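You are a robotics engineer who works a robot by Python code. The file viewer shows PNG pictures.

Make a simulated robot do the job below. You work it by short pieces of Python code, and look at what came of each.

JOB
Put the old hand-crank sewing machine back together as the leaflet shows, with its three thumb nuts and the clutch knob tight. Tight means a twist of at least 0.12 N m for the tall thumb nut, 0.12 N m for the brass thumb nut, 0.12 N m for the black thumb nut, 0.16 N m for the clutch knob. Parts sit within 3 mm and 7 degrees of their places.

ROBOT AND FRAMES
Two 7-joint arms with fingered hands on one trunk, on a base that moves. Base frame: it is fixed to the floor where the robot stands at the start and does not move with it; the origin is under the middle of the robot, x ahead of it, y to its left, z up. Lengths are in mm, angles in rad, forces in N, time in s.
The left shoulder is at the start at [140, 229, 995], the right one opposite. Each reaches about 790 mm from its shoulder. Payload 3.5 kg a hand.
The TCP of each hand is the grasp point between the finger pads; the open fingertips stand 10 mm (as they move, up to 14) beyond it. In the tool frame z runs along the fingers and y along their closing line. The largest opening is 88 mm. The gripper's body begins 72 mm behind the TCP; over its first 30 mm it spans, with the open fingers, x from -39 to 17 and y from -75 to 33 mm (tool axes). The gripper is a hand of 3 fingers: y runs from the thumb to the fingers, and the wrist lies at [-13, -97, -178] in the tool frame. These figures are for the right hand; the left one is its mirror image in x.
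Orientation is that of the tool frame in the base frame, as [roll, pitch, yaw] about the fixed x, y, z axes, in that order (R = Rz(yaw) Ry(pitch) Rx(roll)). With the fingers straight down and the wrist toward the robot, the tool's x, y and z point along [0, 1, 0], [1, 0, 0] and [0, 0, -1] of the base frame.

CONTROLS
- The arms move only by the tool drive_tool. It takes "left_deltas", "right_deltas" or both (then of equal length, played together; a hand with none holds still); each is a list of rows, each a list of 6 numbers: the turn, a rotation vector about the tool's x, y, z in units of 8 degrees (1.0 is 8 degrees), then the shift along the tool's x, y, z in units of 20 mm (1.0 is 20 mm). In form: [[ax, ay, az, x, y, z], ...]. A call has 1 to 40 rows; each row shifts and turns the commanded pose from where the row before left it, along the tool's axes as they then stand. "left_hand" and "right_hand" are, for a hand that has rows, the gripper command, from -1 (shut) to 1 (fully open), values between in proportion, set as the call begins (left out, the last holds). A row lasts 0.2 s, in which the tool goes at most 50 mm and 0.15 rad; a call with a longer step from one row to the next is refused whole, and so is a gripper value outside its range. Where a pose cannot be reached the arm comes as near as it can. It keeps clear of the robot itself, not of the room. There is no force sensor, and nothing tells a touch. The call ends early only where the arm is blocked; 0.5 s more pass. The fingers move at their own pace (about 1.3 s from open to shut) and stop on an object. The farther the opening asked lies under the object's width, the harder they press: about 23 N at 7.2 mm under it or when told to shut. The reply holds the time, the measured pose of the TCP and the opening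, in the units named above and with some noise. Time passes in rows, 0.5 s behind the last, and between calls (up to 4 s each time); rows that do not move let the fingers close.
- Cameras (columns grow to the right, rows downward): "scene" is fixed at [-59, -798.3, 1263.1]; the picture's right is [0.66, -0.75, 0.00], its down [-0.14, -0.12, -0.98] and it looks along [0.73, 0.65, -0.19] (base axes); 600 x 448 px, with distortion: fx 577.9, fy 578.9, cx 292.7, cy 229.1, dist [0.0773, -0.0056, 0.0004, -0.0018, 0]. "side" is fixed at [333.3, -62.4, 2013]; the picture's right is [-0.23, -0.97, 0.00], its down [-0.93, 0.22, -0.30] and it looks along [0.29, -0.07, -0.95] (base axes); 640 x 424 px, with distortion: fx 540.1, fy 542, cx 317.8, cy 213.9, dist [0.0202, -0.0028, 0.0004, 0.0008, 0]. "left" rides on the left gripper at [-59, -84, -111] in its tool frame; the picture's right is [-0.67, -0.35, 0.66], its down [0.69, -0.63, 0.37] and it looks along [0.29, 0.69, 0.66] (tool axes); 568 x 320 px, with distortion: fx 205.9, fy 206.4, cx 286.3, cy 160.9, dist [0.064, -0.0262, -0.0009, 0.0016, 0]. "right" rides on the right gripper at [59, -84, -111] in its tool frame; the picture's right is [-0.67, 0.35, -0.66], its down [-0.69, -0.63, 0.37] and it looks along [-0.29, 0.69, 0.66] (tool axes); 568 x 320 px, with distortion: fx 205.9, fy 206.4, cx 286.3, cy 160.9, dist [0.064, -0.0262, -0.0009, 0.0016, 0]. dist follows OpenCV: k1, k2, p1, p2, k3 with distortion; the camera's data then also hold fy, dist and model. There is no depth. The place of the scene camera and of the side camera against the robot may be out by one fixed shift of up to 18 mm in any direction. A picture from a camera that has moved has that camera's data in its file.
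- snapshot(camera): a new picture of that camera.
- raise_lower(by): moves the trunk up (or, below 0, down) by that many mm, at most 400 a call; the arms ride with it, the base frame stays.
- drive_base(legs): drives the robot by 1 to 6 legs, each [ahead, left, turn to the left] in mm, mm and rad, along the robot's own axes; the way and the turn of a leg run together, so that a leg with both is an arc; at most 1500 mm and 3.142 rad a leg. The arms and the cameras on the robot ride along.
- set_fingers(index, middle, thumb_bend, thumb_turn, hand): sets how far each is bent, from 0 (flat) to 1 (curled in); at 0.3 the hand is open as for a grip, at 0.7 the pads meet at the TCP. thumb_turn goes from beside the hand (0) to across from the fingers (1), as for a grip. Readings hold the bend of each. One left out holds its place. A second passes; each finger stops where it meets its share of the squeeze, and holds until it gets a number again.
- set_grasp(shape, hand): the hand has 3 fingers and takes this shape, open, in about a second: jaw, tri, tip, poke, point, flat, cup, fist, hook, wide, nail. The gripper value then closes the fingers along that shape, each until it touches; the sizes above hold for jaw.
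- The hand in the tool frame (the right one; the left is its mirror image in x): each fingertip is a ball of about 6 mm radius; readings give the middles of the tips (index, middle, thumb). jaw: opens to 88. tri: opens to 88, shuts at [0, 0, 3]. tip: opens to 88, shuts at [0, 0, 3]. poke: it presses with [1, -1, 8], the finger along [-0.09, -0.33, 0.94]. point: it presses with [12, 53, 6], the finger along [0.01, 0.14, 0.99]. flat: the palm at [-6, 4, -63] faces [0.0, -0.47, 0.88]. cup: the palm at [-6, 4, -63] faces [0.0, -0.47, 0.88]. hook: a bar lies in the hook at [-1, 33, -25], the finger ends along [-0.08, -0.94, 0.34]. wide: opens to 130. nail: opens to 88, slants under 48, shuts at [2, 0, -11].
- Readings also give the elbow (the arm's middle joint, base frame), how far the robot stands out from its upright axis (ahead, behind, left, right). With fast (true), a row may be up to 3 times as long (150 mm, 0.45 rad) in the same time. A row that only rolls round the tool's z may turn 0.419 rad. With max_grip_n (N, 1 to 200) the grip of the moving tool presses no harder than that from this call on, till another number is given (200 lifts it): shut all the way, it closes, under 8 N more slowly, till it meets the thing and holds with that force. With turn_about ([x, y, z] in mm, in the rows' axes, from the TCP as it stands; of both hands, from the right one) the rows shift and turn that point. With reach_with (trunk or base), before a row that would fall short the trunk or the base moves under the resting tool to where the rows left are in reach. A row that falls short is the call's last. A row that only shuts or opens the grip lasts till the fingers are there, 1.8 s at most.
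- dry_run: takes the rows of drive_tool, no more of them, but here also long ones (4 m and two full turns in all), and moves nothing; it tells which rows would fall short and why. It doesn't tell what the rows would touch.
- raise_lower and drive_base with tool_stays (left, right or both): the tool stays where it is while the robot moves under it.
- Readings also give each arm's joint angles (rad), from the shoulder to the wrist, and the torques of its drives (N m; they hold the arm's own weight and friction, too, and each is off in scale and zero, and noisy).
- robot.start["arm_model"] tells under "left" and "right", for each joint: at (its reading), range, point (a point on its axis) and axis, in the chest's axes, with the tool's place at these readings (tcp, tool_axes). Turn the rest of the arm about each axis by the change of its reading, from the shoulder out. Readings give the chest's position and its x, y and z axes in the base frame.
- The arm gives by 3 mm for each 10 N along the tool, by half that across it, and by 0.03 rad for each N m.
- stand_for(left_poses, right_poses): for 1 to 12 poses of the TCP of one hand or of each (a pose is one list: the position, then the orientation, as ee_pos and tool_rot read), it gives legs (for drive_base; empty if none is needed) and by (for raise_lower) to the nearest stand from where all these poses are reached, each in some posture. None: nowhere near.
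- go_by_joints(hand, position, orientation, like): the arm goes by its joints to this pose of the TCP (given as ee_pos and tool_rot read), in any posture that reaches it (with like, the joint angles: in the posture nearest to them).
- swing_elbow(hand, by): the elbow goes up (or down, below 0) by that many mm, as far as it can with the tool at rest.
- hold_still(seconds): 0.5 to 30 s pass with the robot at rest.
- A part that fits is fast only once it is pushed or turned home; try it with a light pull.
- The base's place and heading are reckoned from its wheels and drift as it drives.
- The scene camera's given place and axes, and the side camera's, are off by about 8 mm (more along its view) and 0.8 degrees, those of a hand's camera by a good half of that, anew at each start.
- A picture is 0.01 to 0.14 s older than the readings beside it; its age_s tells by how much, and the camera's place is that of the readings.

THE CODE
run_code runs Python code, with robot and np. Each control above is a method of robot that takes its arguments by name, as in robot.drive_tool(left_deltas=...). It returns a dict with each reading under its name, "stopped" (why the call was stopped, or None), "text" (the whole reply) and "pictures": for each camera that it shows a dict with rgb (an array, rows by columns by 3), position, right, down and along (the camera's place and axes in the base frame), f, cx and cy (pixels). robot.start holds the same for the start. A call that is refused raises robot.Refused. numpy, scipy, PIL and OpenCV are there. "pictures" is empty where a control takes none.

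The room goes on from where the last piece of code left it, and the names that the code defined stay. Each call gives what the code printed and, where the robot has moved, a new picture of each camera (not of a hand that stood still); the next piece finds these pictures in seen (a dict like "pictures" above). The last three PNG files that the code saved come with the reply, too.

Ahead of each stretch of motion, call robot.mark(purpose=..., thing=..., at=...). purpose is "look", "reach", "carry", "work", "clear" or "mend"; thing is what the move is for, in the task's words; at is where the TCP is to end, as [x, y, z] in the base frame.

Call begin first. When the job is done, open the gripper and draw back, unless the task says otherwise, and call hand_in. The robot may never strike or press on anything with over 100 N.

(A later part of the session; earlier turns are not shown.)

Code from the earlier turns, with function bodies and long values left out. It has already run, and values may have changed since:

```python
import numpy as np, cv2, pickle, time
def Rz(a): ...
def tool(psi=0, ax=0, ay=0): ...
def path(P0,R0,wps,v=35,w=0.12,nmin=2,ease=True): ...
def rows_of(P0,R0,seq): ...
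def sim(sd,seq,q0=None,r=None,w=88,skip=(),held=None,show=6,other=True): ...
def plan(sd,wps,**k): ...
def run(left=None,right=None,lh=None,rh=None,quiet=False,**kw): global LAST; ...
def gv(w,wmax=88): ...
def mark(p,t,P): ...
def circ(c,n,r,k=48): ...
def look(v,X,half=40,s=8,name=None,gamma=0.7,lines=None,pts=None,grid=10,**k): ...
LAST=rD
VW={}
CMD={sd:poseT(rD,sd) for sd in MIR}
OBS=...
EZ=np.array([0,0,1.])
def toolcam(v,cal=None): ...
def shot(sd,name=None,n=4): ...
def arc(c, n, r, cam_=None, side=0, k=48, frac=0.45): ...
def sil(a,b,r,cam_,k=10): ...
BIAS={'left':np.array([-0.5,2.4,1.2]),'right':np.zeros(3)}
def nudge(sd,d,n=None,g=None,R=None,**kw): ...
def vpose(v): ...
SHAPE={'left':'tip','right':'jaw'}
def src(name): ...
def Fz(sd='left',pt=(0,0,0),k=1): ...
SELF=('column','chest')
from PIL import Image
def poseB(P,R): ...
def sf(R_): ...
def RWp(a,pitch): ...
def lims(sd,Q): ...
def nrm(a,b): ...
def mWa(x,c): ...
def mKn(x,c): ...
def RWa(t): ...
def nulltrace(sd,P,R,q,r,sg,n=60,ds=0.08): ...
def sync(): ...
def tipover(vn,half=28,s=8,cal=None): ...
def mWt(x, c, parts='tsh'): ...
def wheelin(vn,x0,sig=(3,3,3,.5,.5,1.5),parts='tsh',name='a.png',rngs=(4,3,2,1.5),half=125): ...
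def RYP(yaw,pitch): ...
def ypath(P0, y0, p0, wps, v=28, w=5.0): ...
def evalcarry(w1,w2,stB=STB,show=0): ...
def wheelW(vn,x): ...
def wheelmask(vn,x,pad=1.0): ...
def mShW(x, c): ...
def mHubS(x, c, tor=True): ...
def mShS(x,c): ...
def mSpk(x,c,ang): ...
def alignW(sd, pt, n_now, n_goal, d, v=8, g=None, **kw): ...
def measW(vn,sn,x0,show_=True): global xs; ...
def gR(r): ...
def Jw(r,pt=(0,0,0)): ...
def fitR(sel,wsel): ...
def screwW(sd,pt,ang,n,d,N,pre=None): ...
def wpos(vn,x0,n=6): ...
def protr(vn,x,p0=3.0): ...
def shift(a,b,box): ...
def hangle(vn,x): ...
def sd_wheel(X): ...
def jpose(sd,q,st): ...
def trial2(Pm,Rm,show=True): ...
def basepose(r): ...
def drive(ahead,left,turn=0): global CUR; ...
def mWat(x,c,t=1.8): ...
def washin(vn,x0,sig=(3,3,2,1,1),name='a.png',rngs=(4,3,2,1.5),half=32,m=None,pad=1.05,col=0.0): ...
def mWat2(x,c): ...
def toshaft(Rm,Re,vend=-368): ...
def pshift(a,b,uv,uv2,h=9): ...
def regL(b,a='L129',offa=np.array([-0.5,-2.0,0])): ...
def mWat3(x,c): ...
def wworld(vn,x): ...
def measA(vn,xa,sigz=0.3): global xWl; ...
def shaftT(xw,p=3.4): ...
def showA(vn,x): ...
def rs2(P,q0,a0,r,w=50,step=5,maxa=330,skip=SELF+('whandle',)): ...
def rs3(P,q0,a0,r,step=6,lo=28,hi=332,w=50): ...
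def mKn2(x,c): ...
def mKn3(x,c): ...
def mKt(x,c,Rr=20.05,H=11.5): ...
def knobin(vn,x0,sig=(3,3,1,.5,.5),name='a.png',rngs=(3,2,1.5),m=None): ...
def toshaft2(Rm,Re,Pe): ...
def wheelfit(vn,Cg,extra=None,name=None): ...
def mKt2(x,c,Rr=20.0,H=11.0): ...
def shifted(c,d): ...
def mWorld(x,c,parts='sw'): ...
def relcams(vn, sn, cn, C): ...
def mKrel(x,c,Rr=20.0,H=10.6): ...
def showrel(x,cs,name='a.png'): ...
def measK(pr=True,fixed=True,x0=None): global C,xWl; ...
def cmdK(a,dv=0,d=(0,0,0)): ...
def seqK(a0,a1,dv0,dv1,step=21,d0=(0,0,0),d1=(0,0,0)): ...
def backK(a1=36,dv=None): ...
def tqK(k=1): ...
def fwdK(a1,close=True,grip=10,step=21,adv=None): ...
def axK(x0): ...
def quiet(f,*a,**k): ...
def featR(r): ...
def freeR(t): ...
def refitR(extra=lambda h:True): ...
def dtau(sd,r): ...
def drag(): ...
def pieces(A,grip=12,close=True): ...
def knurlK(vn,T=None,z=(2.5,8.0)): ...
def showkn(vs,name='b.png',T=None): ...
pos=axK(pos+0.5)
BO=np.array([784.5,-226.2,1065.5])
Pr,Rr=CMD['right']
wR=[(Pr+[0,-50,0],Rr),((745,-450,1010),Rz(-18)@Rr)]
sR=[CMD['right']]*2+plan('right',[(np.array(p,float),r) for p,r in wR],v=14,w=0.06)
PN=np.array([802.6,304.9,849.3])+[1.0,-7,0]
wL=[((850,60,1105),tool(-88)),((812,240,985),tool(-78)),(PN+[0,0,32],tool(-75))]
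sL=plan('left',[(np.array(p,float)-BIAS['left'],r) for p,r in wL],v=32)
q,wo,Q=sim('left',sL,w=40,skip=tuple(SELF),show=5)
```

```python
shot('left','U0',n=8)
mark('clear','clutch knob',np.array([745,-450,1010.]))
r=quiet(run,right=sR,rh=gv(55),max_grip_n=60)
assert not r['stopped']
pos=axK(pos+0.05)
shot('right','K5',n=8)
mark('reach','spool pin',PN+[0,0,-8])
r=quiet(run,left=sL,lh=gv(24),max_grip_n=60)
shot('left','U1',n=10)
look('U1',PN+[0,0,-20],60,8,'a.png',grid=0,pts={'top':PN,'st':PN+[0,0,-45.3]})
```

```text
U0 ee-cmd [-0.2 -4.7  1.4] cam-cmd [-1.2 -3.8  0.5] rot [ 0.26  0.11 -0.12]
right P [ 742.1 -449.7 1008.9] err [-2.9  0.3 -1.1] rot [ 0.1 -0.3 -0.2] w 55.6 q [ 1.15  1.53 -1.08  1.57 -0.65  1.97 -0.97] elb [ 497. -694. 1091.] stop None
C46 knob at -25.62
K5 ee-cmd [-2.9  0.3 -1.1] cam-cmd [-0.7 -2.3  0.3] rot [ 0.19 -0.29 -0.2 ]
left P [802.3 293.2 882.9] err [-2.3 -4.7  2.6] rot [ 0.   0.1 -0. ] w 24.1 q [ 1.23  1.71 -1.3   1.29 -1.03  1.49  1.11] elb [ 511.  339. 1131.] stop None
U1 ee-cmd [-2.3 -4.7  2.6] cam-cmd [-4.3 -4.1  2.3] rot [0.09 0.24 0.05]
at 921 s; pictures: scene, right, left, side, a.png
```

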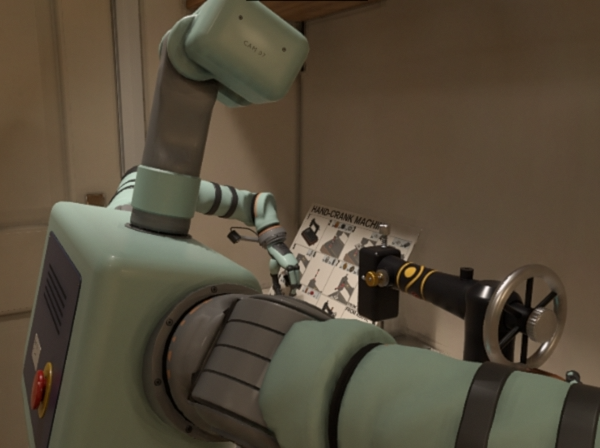

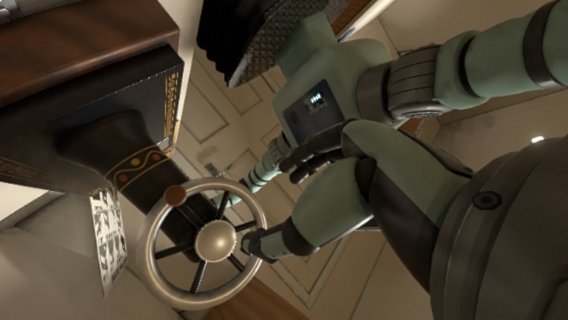

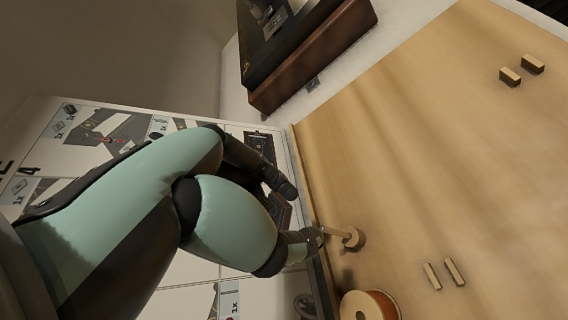

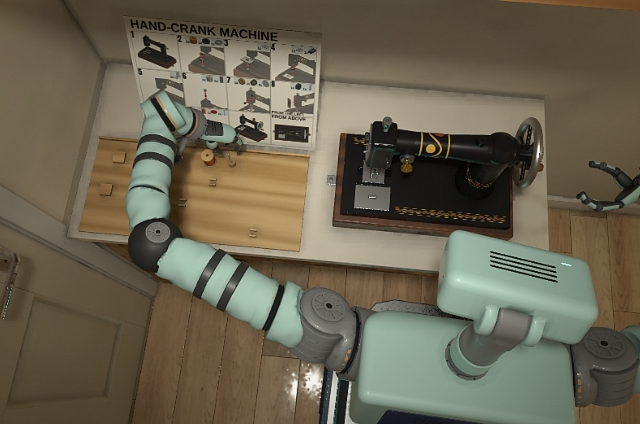

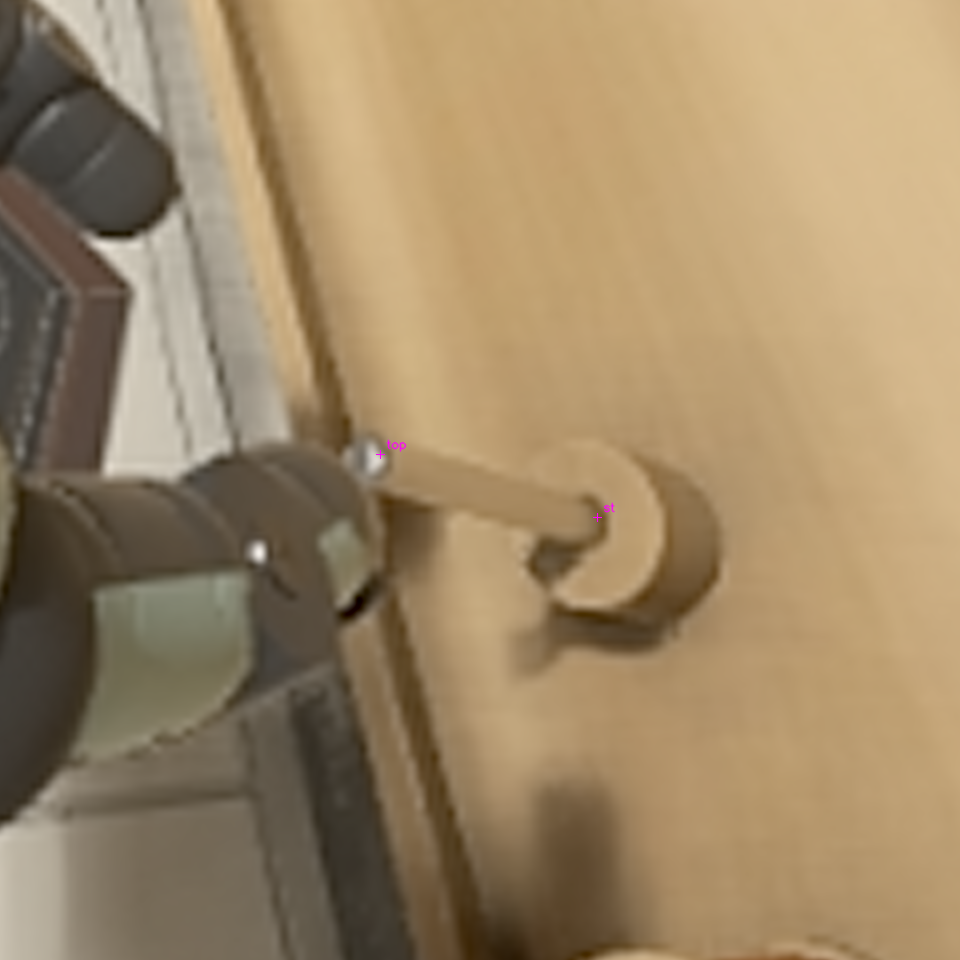

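```python
BIAS['left']=np.array([-3.,-4.4,2.2])
def mPS(x,c):
    a=np.array(x[:3]); n=EZ; t=a+np.array([x[3],x[4],-x[5]])
    return [circ(a,n,9.1,40),arc(a+n*16,n,9.1,c,1,frac=0.4)]+sil(a,a+n*16,9.1,c,8)+sil(a+(t-a)*0.03,t+(a-t)*0.06,x[6],c,20)+[circ(t+[0,0,2.5],(t-c['position']),2.5,20)]
P,R=vpose('U1'); a0=R.T@(PN+[-1,0,-45.3]-P); print(a0)
x=washin('U1',np.r_[a0,0,0,45.3,2.5],(2,2,1,.5,.5,1,.3),'a.png',(2.5,2,1.5),half=40,m=mPS)
print('stand world',P+R@x[:3],'pin top',P+R@(x[:3]+[x[3],x[4],-x[5]]), LAST['left_fingertips'])
```

```text
[ 2.69 -3.72 78.74]
fit [ 5.43 -2.76 79.26 -0.24 -0.22 44.44  2.47] +- [0.3  0.32 0.9  0.36 0.35 0.79 0.1 ] n 136 med px 0.13
stand world [805.49 297.69 803.46] pin top [805.39 297.77 847.9 ] [[0.9, 17.7, 2.2], [7.7, -3.1, -39.7], [-0.3, -19.1, 3.6]]
at 921 s; pictures: a.png
```

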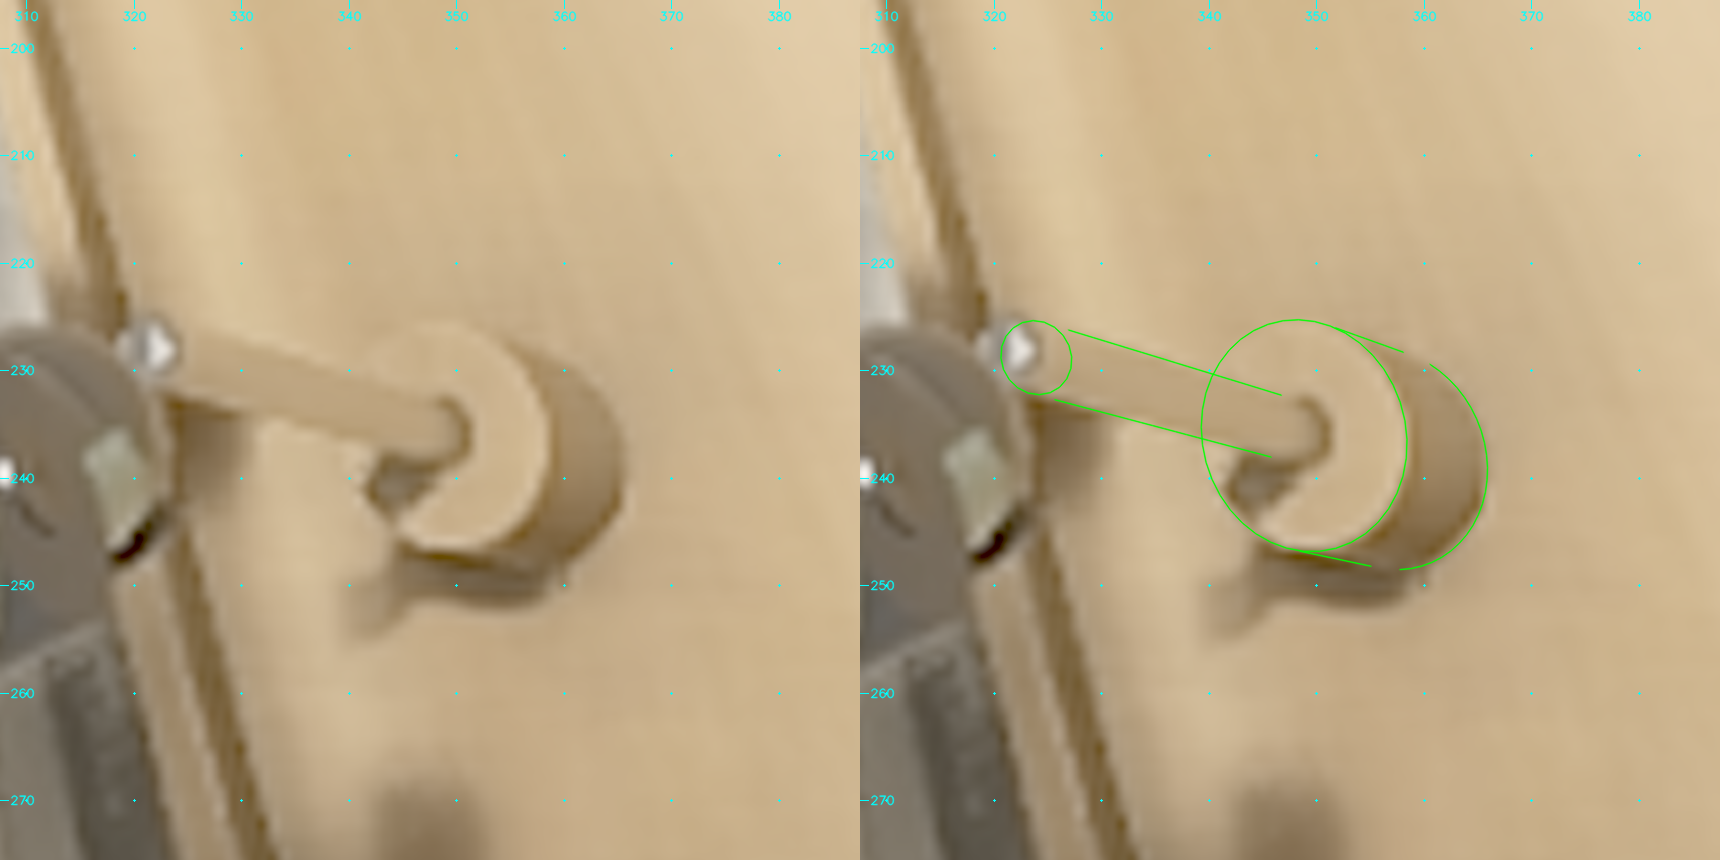

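```python
P,R=vpose('U1'); d=R@np.array([4.9,-2.3,41.])
Pc,Rc=CMD['left']
s_=path(Pc,Rc,[(Pc+d*[1,1,0.4],Rc),(Pc+d,Rc)],v=12)
r=quiet(run,left=s_,lh=gv(18))
shot('left','U2',n=10)
x2=washin('U2',np.r_[0.5,-0.5,38.3,0,0,45.3,2.5],(2,2,1,.8,.8,1.5,.3),'a.png',(3,2,1.5),half=60,m=mPS)
P,R=vpose('U2'); print('stand world',P+R@x2[:3],'pin top',P+R@(x2[:3]+[x2[3],x2[4],-x2[5]]), LAST['left_fingertips'],Fz('left'))
look(toolcam('U2'),np.array([0,0,8.]),42,12,'b.png',grid=0)
```

```text
left P [809.1 298.7 841.1] err [ 0.6 -2.8  1.8] rot [-0.1  0.2 -0. ] w 19.2 q [ 1.16  1.63 -1.31  1.22 -1.    1.44  1.06] elb [ 524.  334. 1112.] stop None
U2 ee-cmd [ 0.6 -2.8  1.8] cam-cmd [-0.6 -2.9  0.8] rot [ 0.07  0.28 -0.03]
fit [-0.85 -0.29 38.87 -0.13 -0.17 44.74  2.49] +- [0.29 0.36 0.8  0.47 0.56 0.87 0.11] n 137 med px 0.13
stand world [807.47 298.76 801.75] pin top [807.52 298.83 846.49] [[-0.3, 15.3, 3.4], [6.7, -2.9, -40.1], [0.3, -16.2, 2.2]] [-0.1 -0.2 -0.1]
at 922 s; pictures: scene, left, side, a.png, b.png
```

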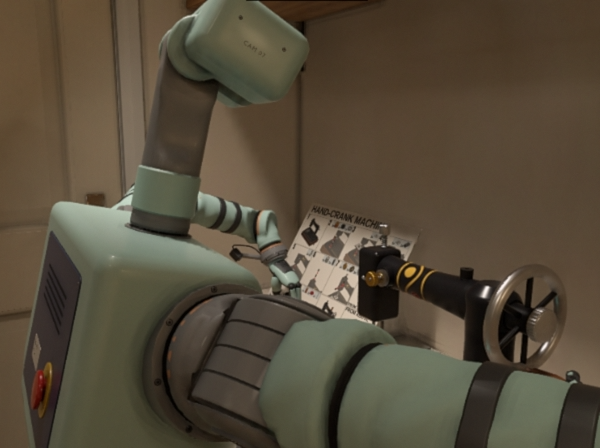

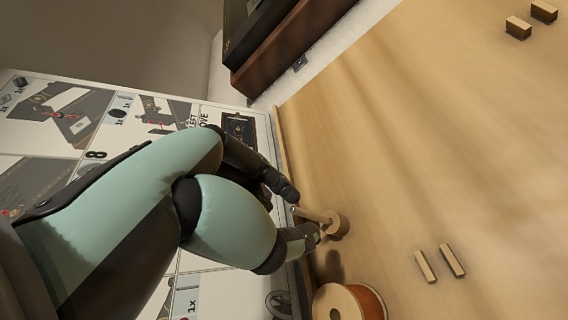

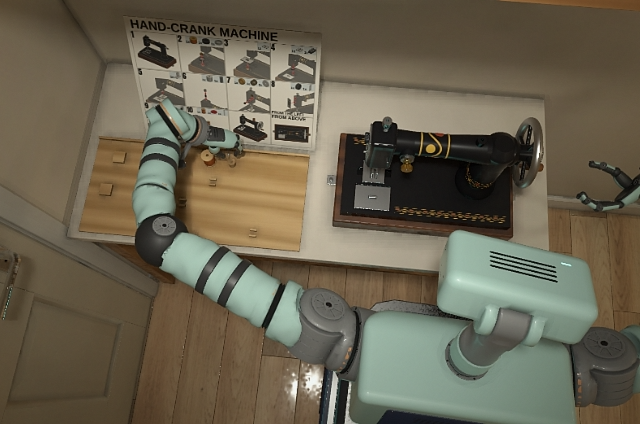

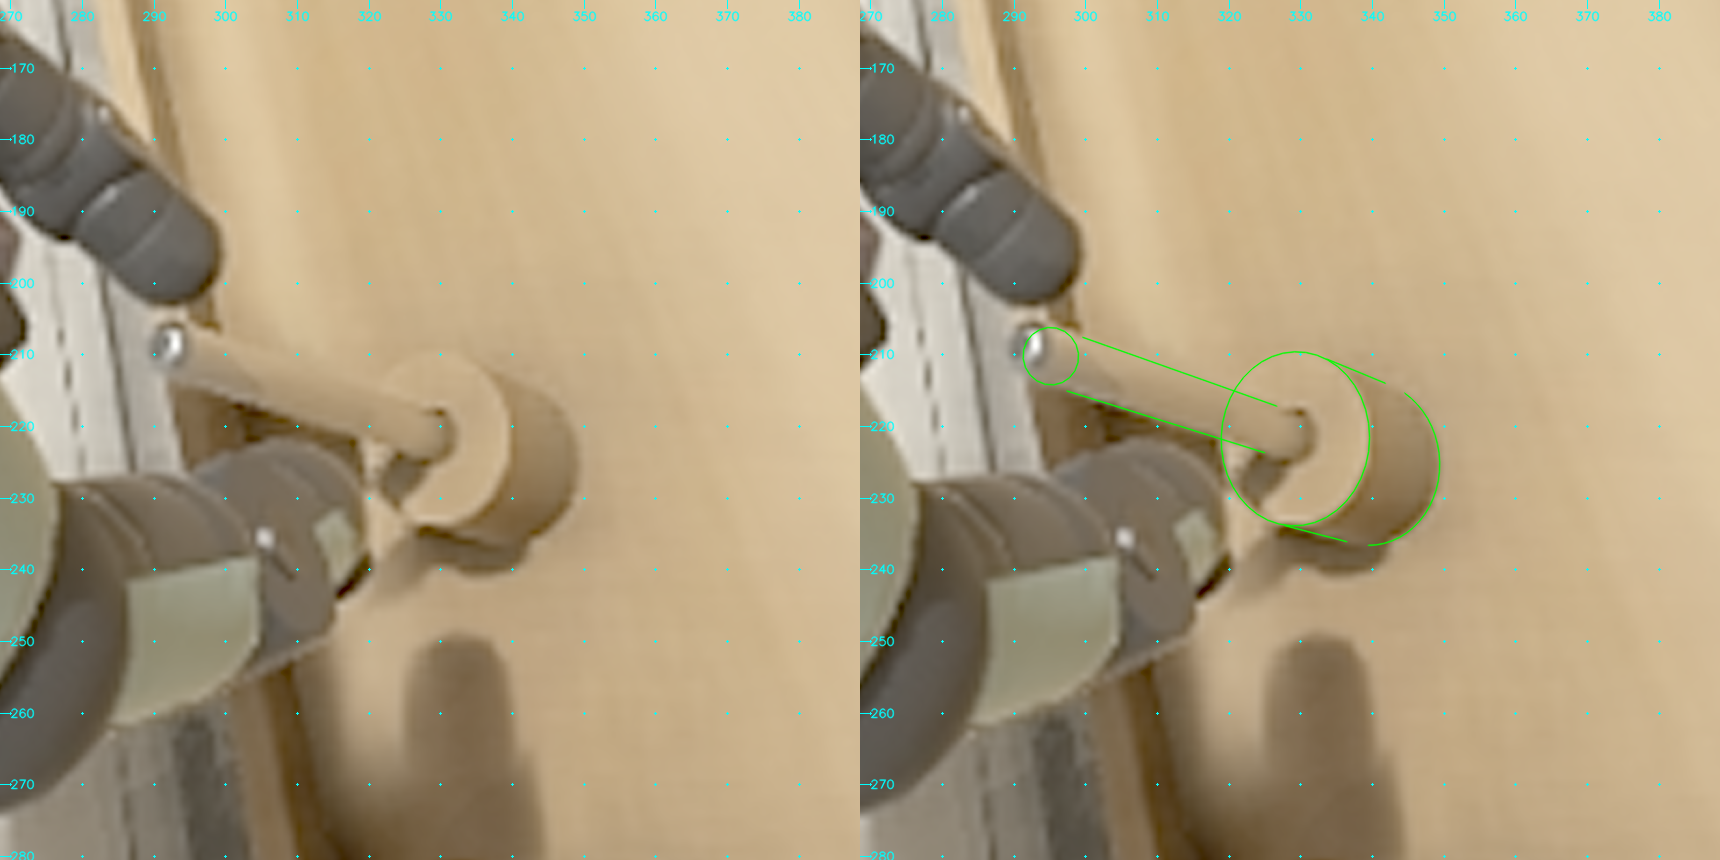

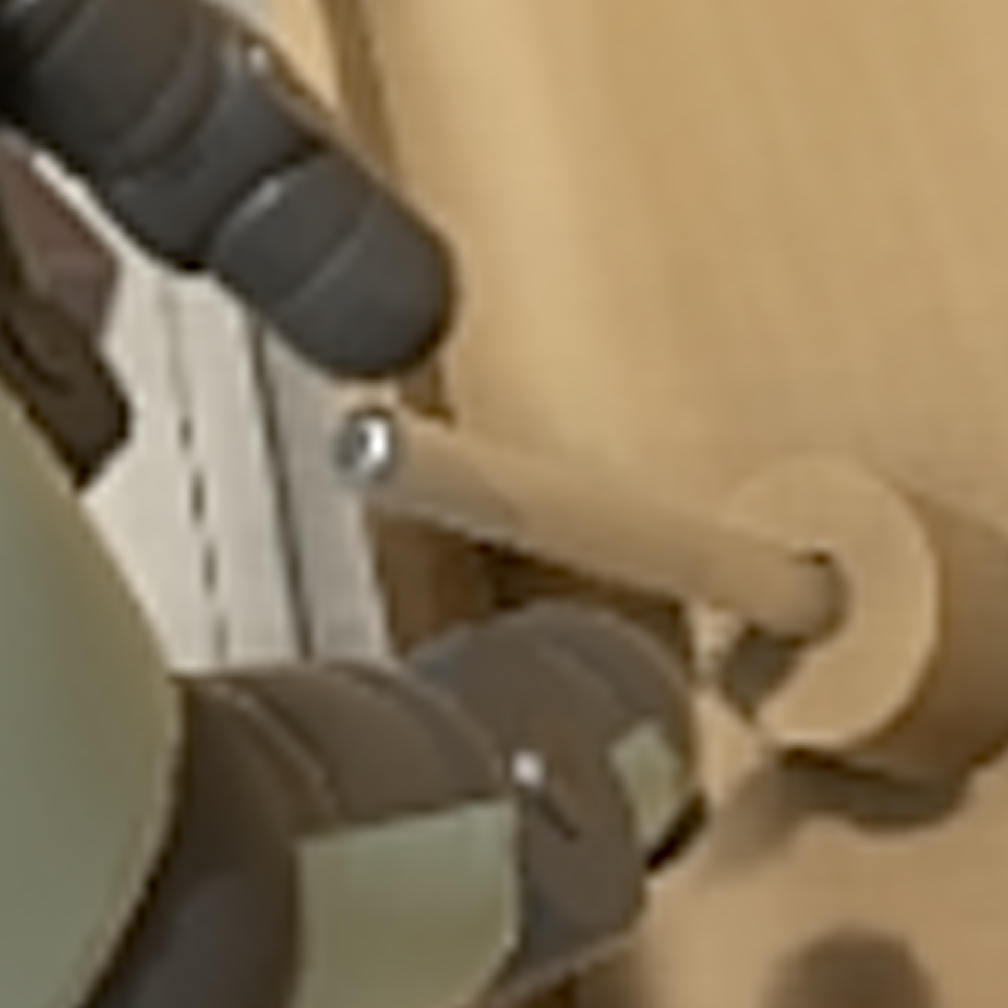

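```python
P,R=vpose('U2'); d=R@np.array([-1.4,-0.3,0.5])
Pc,Rc=CMD['left']
r=quiet(run,left=[(Pc+d,Rc)]*2,lh=gv(9))
shot('left','U3',n=10)
x3=washin('U3',np.r_[0,-0.5,37.5,0,0,46,2.5],(2,2,.5,.8,.8,1.5,.3),'a.png',(3,2,1.5),half=60,m=mPS)
print(LAST['left_fingertips'],Fz('left'))
```

```text
left P [807.  298.8 840.9] err [-0.1 -2.6  2.1] rot [ 0.   0.1 -0. ] w 10.7 q [ 1.15  1.64 -1.31  1.23 -1.    1.43  1.05] elb [ 527.  338. 1113.] stop None
U3 ee-cmd [-0.1 -2.6  2.1] cam-cmd [-0.9 -3.6  1.9] rot [ 0.04  0.07 -0.01]
fit [-0.14  0.29 37.65 -0.32 -0.05 45.28  2.51] +- [0.2  0.24 0.47 0.5  0.64 1.01 0.14] n 106 med px 0.12
[[-0.7, 6.2, 2.2], [6.9, -3.6, -41.0], [0.1, -7.3, 1.2]] [-0.2  0.  -0.2]
at 923 s; pictures: scene, left, side, a.png
```

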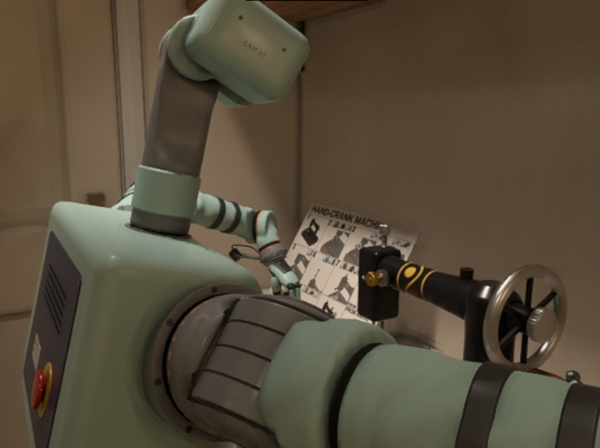

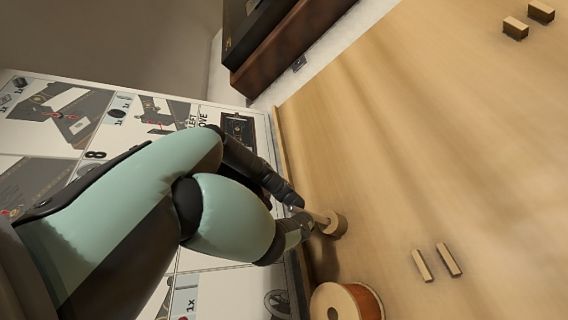

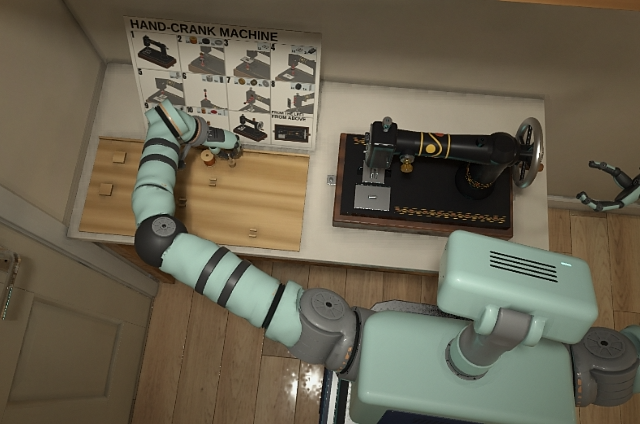

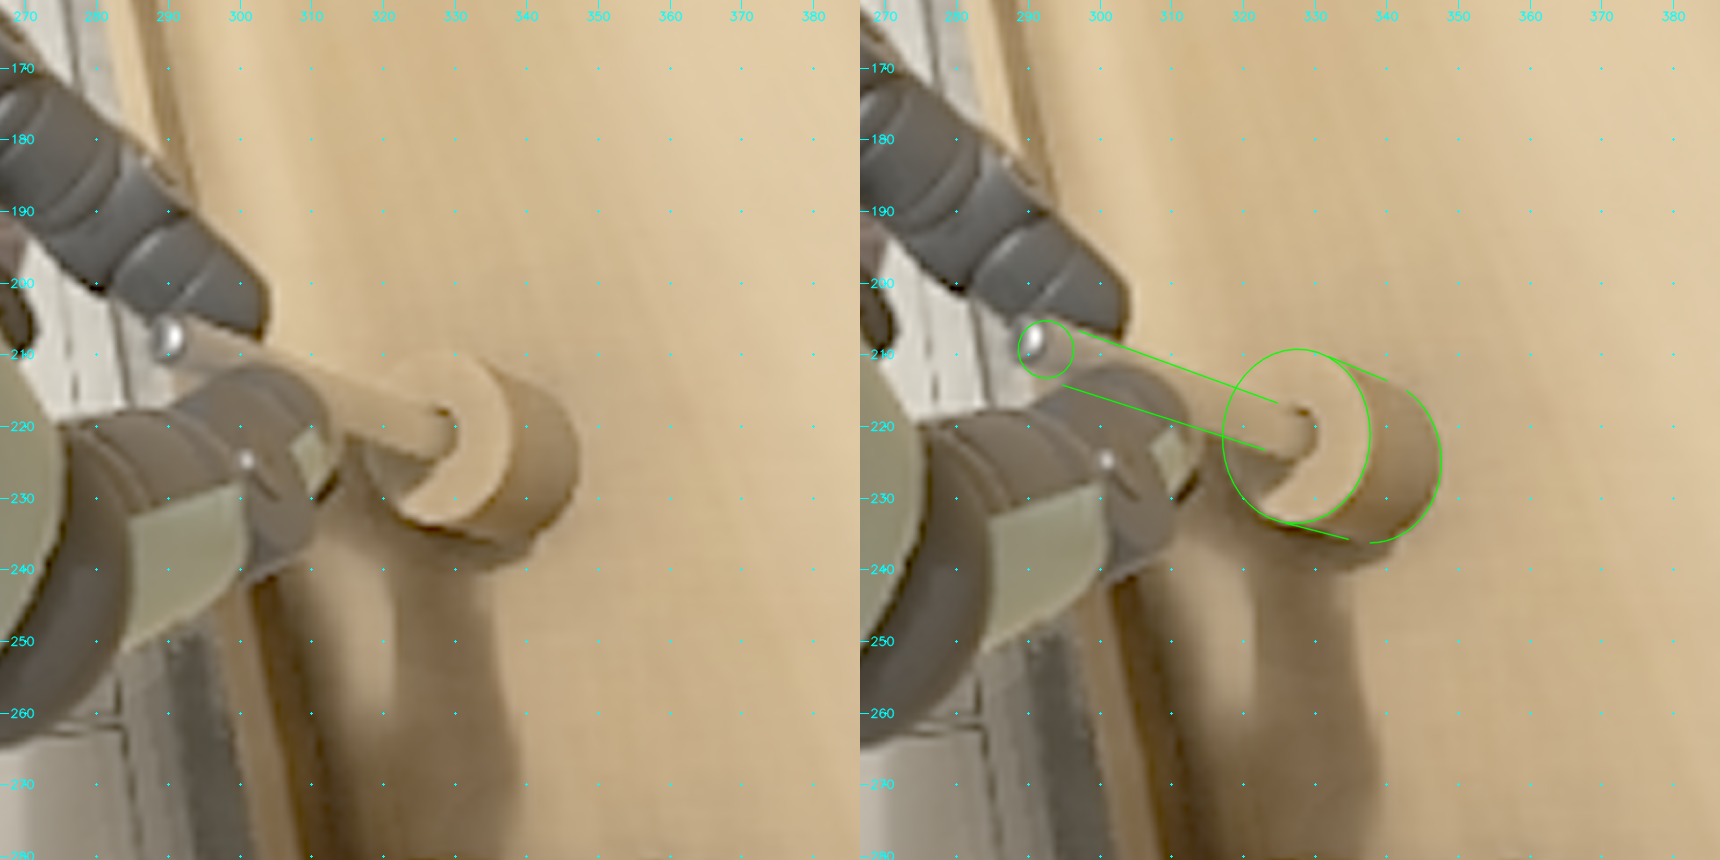

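```python
ims=[]
for k in ('U2','U3'):
    c=toolcam(k); T=np.array(VW[k]['r']['left_fingertips']); print(k,T,VW[k]['r']['left_bend'],VW[k]['r']['left_width'])
    ims.append(look(c,np.array([0,0,3.]),36,12,grid=0,lines=[circ(t,t-c['position'],6.0) for t in T[[0,2]]]))
Image.fromarray(np.hstack(ims)).save('a.png'); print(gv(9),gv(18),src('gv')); print(LAST['text'][:1500])
```

```text
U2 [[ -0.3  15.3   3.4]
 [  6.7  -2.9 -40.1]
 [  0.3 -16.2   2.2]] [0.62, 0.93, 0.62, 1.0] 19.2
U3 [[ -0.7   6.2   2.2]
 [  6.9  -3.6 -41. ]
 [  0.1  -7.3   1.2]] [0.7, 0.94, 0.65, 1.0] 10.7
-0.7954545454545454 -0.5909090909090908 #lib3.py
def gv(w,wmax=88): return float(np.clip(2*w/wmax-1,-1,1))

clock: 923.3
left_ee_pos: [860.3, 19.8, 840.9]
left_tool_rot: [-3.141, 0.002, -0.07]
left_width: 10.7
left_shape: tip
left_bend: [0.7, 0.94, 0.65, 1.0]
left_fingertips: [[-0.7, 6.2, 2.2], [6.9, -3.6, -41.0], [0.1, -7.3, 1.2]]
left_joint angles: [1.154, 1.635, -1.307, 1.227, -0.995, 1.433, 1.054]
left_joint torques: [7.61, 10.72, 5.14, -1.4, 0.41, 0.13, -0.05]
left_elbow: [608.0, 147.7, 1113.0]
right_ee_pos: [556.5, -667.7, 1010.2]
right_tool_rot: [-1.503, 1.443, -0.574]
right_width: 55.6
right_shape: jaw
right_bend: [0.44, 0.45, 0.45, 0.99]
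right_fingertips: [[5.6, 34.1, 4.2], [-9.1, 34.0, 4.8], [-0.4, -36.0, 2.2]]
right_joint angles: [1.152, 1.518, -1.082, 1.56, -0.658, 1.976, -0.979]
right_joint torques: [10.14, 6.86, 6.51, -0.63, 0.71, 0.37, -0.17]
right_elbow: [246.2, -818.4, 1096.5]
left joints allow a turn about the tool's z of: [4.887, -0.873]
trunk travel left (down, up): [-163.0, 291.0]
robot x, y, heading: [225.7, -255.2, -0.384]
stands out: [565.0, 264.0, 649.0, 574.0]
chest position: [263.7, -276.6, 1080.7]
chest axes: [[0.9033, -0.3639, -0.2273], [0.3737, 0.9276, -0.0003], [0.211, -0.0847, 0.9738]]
at 923 s; pictures: a.png
```

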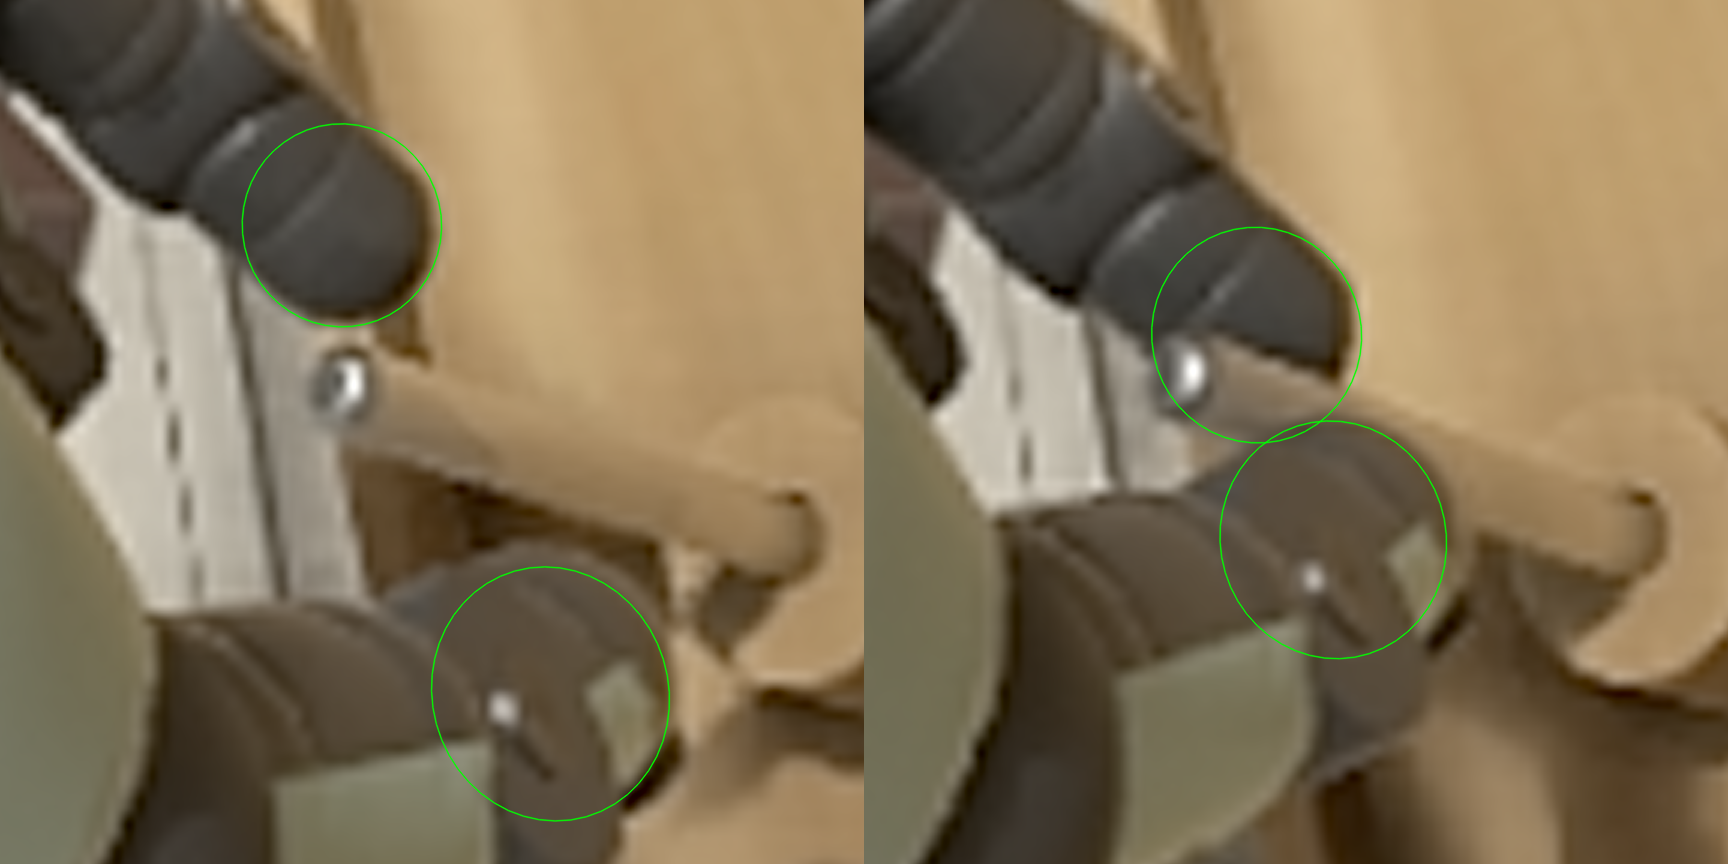

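```python
r=quiet(run,left=[CMD['left']],lh=-1,max_grip_n=9)
shot('left','U4',n=10)
x4=washin('U4',x3,(2,2,.5,.8,.8,1.5,.3),'b.png',(3,2,1.5),half=60,m=mPS)
print(LAST['left_fingertips'],LAST['left_bend'],Fz('left'))
ims=[]
for k in ('U3','U4'):
    c=toolcam(k); T=np.array(VW[k]['r']['left_fingertips'])
    ims.append(look(c,np.array([0,0,3.]),36,12,grid=0,lines=[circ(t,t-c['position'],6.0) for t in T[[0,2]]]))
Image.fromarray(np.hstack(ims)).save('a.png')
```

```text
left P [807.  298.8 840.8] err [-0.1 -2.6  2. ] rot [-0.1  0.1 -0. ] w 8.2 q [ 1.15  1.64 -1.31  1.23 -1.    1.43  1.05] elb [ 527.  338. 1113.] stop None
U4 ee-cmd [-0.1 -2.6  2. ] cam-cmd [-0.9 -3.6  1.9] rot [ 0.02  0.08 -0.01]
fit [-0.06  0.38 37.8  -0.46  0.08 45.33  2.51] +- [0.2  0.23 0.47 0.51 0.59 0.92 0.14] n 106 med px 0.12
[[-1.5, 6.8, 2.4], [7.4, -3.0, -45.7], [0.1, -7.3, 1.2]] [0.7, 0.98, 0.66, 1.0] [-0.1  0.1 -0. ]
at 924 s; pictures: scene, side, b.png, a.png
```

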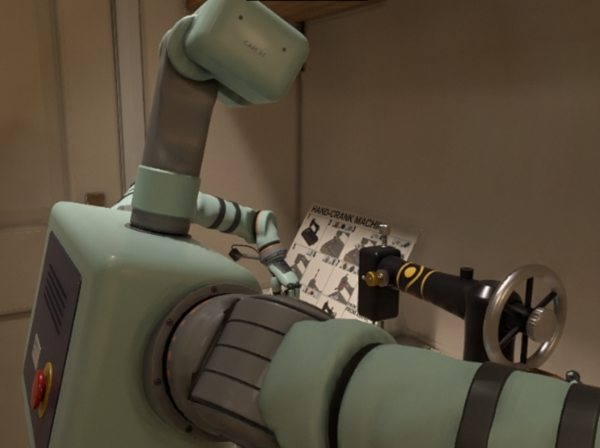

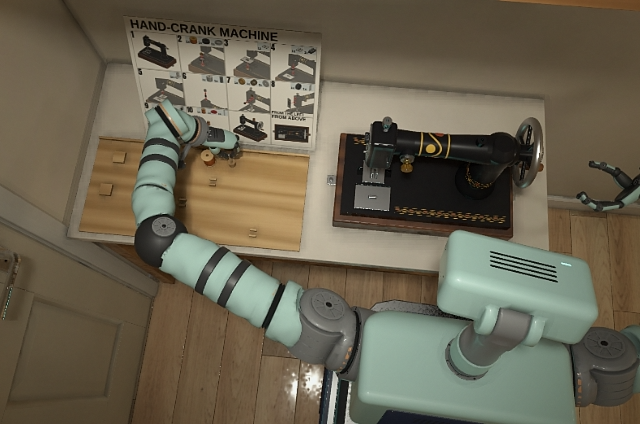

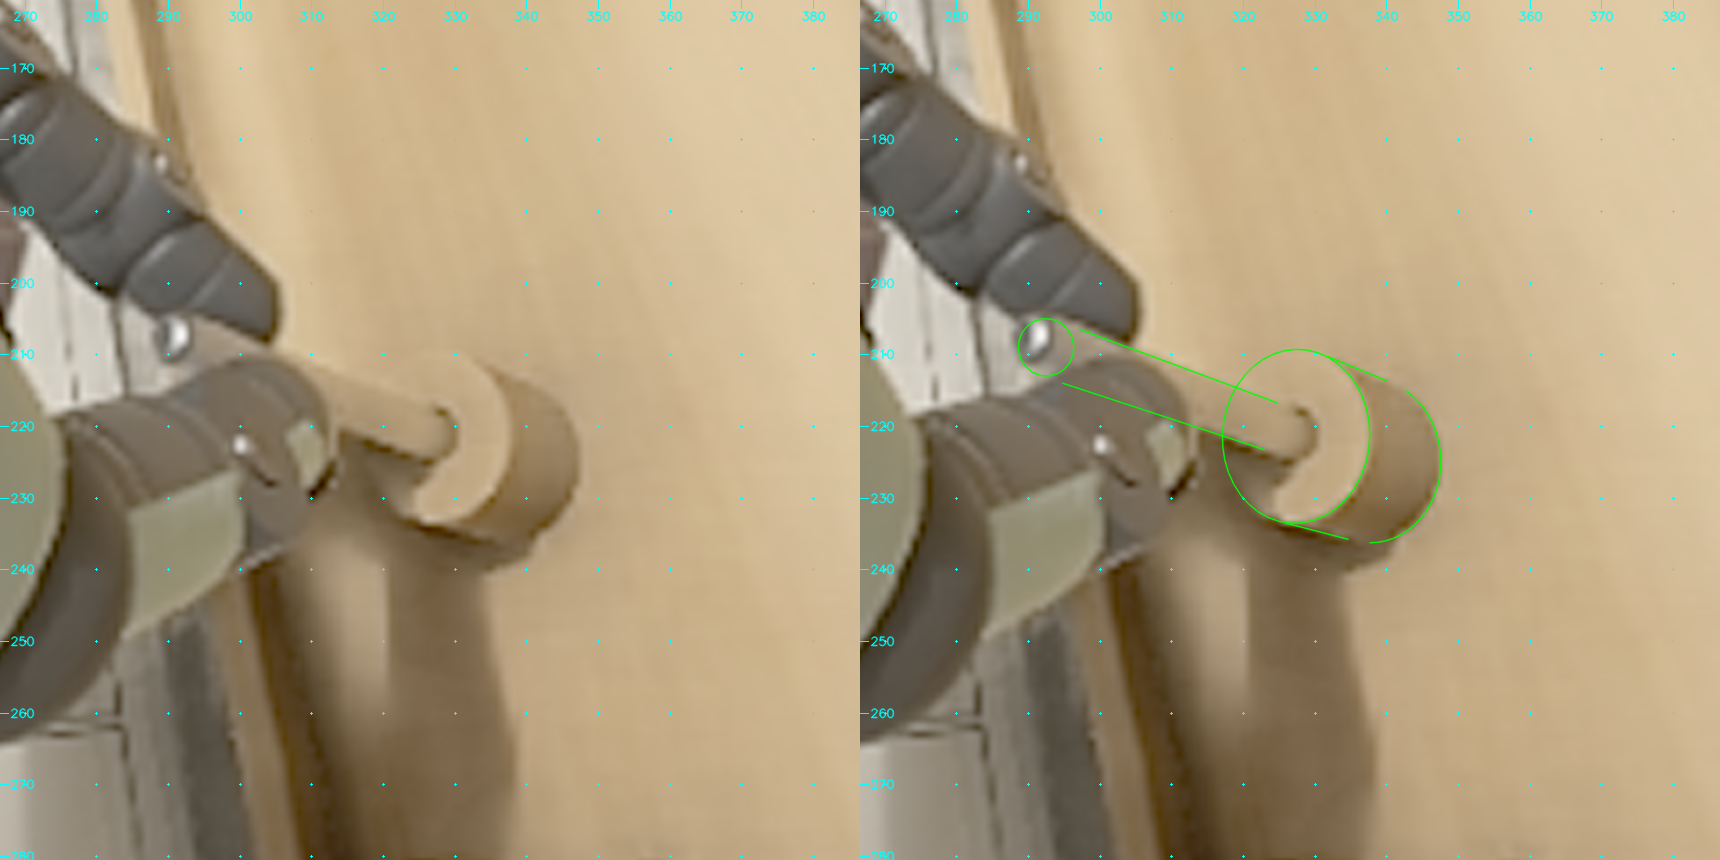

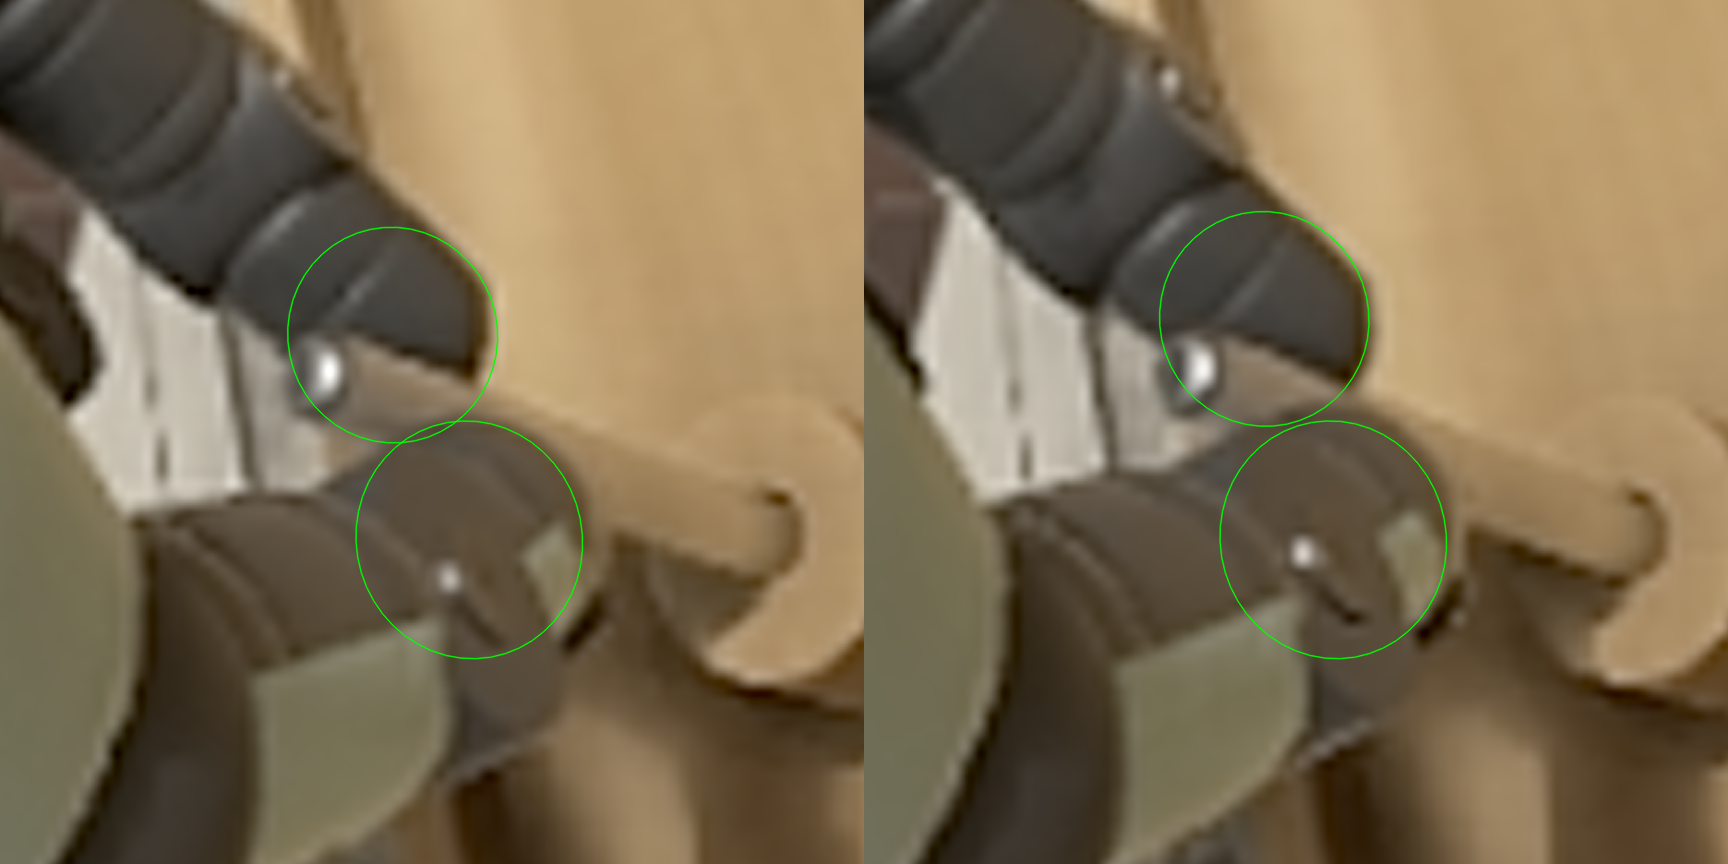

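```python
OBS.pop('pin',None)
mark('carry','spool pin',BO+[0,0,38])
r=quiet(nudge,'left',[0,0,26],n=4)
shot('left','U5',n=10)
print(LAST['left_fingertips'],LAST['left_bend'],Fz('left'))
look(toolcam('U5'),np.array([0,0,25.]),45,12,'a.png',grid=0,pts={'t':[-0.5,0.4,-7.5],'b':[0,0.3,52.5]})
```

```text
left P [807.7 295.9 867.1] err [ 0.5 -5.5  2.3] rot [ 0.   0.1 -0. ] w 7.5 q [ 1.2   1.66 -1.29  1.24 -1.03  1.49  1.08] elb [ 519.  337. 1118.] stop None
U5 ee-cmd [ 0.5 -5.5  2.3] cam-cmd [ 0.9 -2.3  2.5] rot [0.16 0.03 0.09]
[[-1.5, 6.8, 2.4], [6.5, -2.5, -49.3], [0.1, -7.3, 1.2]] [0.7, 1.0, 0.67, 1.0] [0.  0.4 0.4]
at 925 s; pictures: scene, left, side, a.png
```

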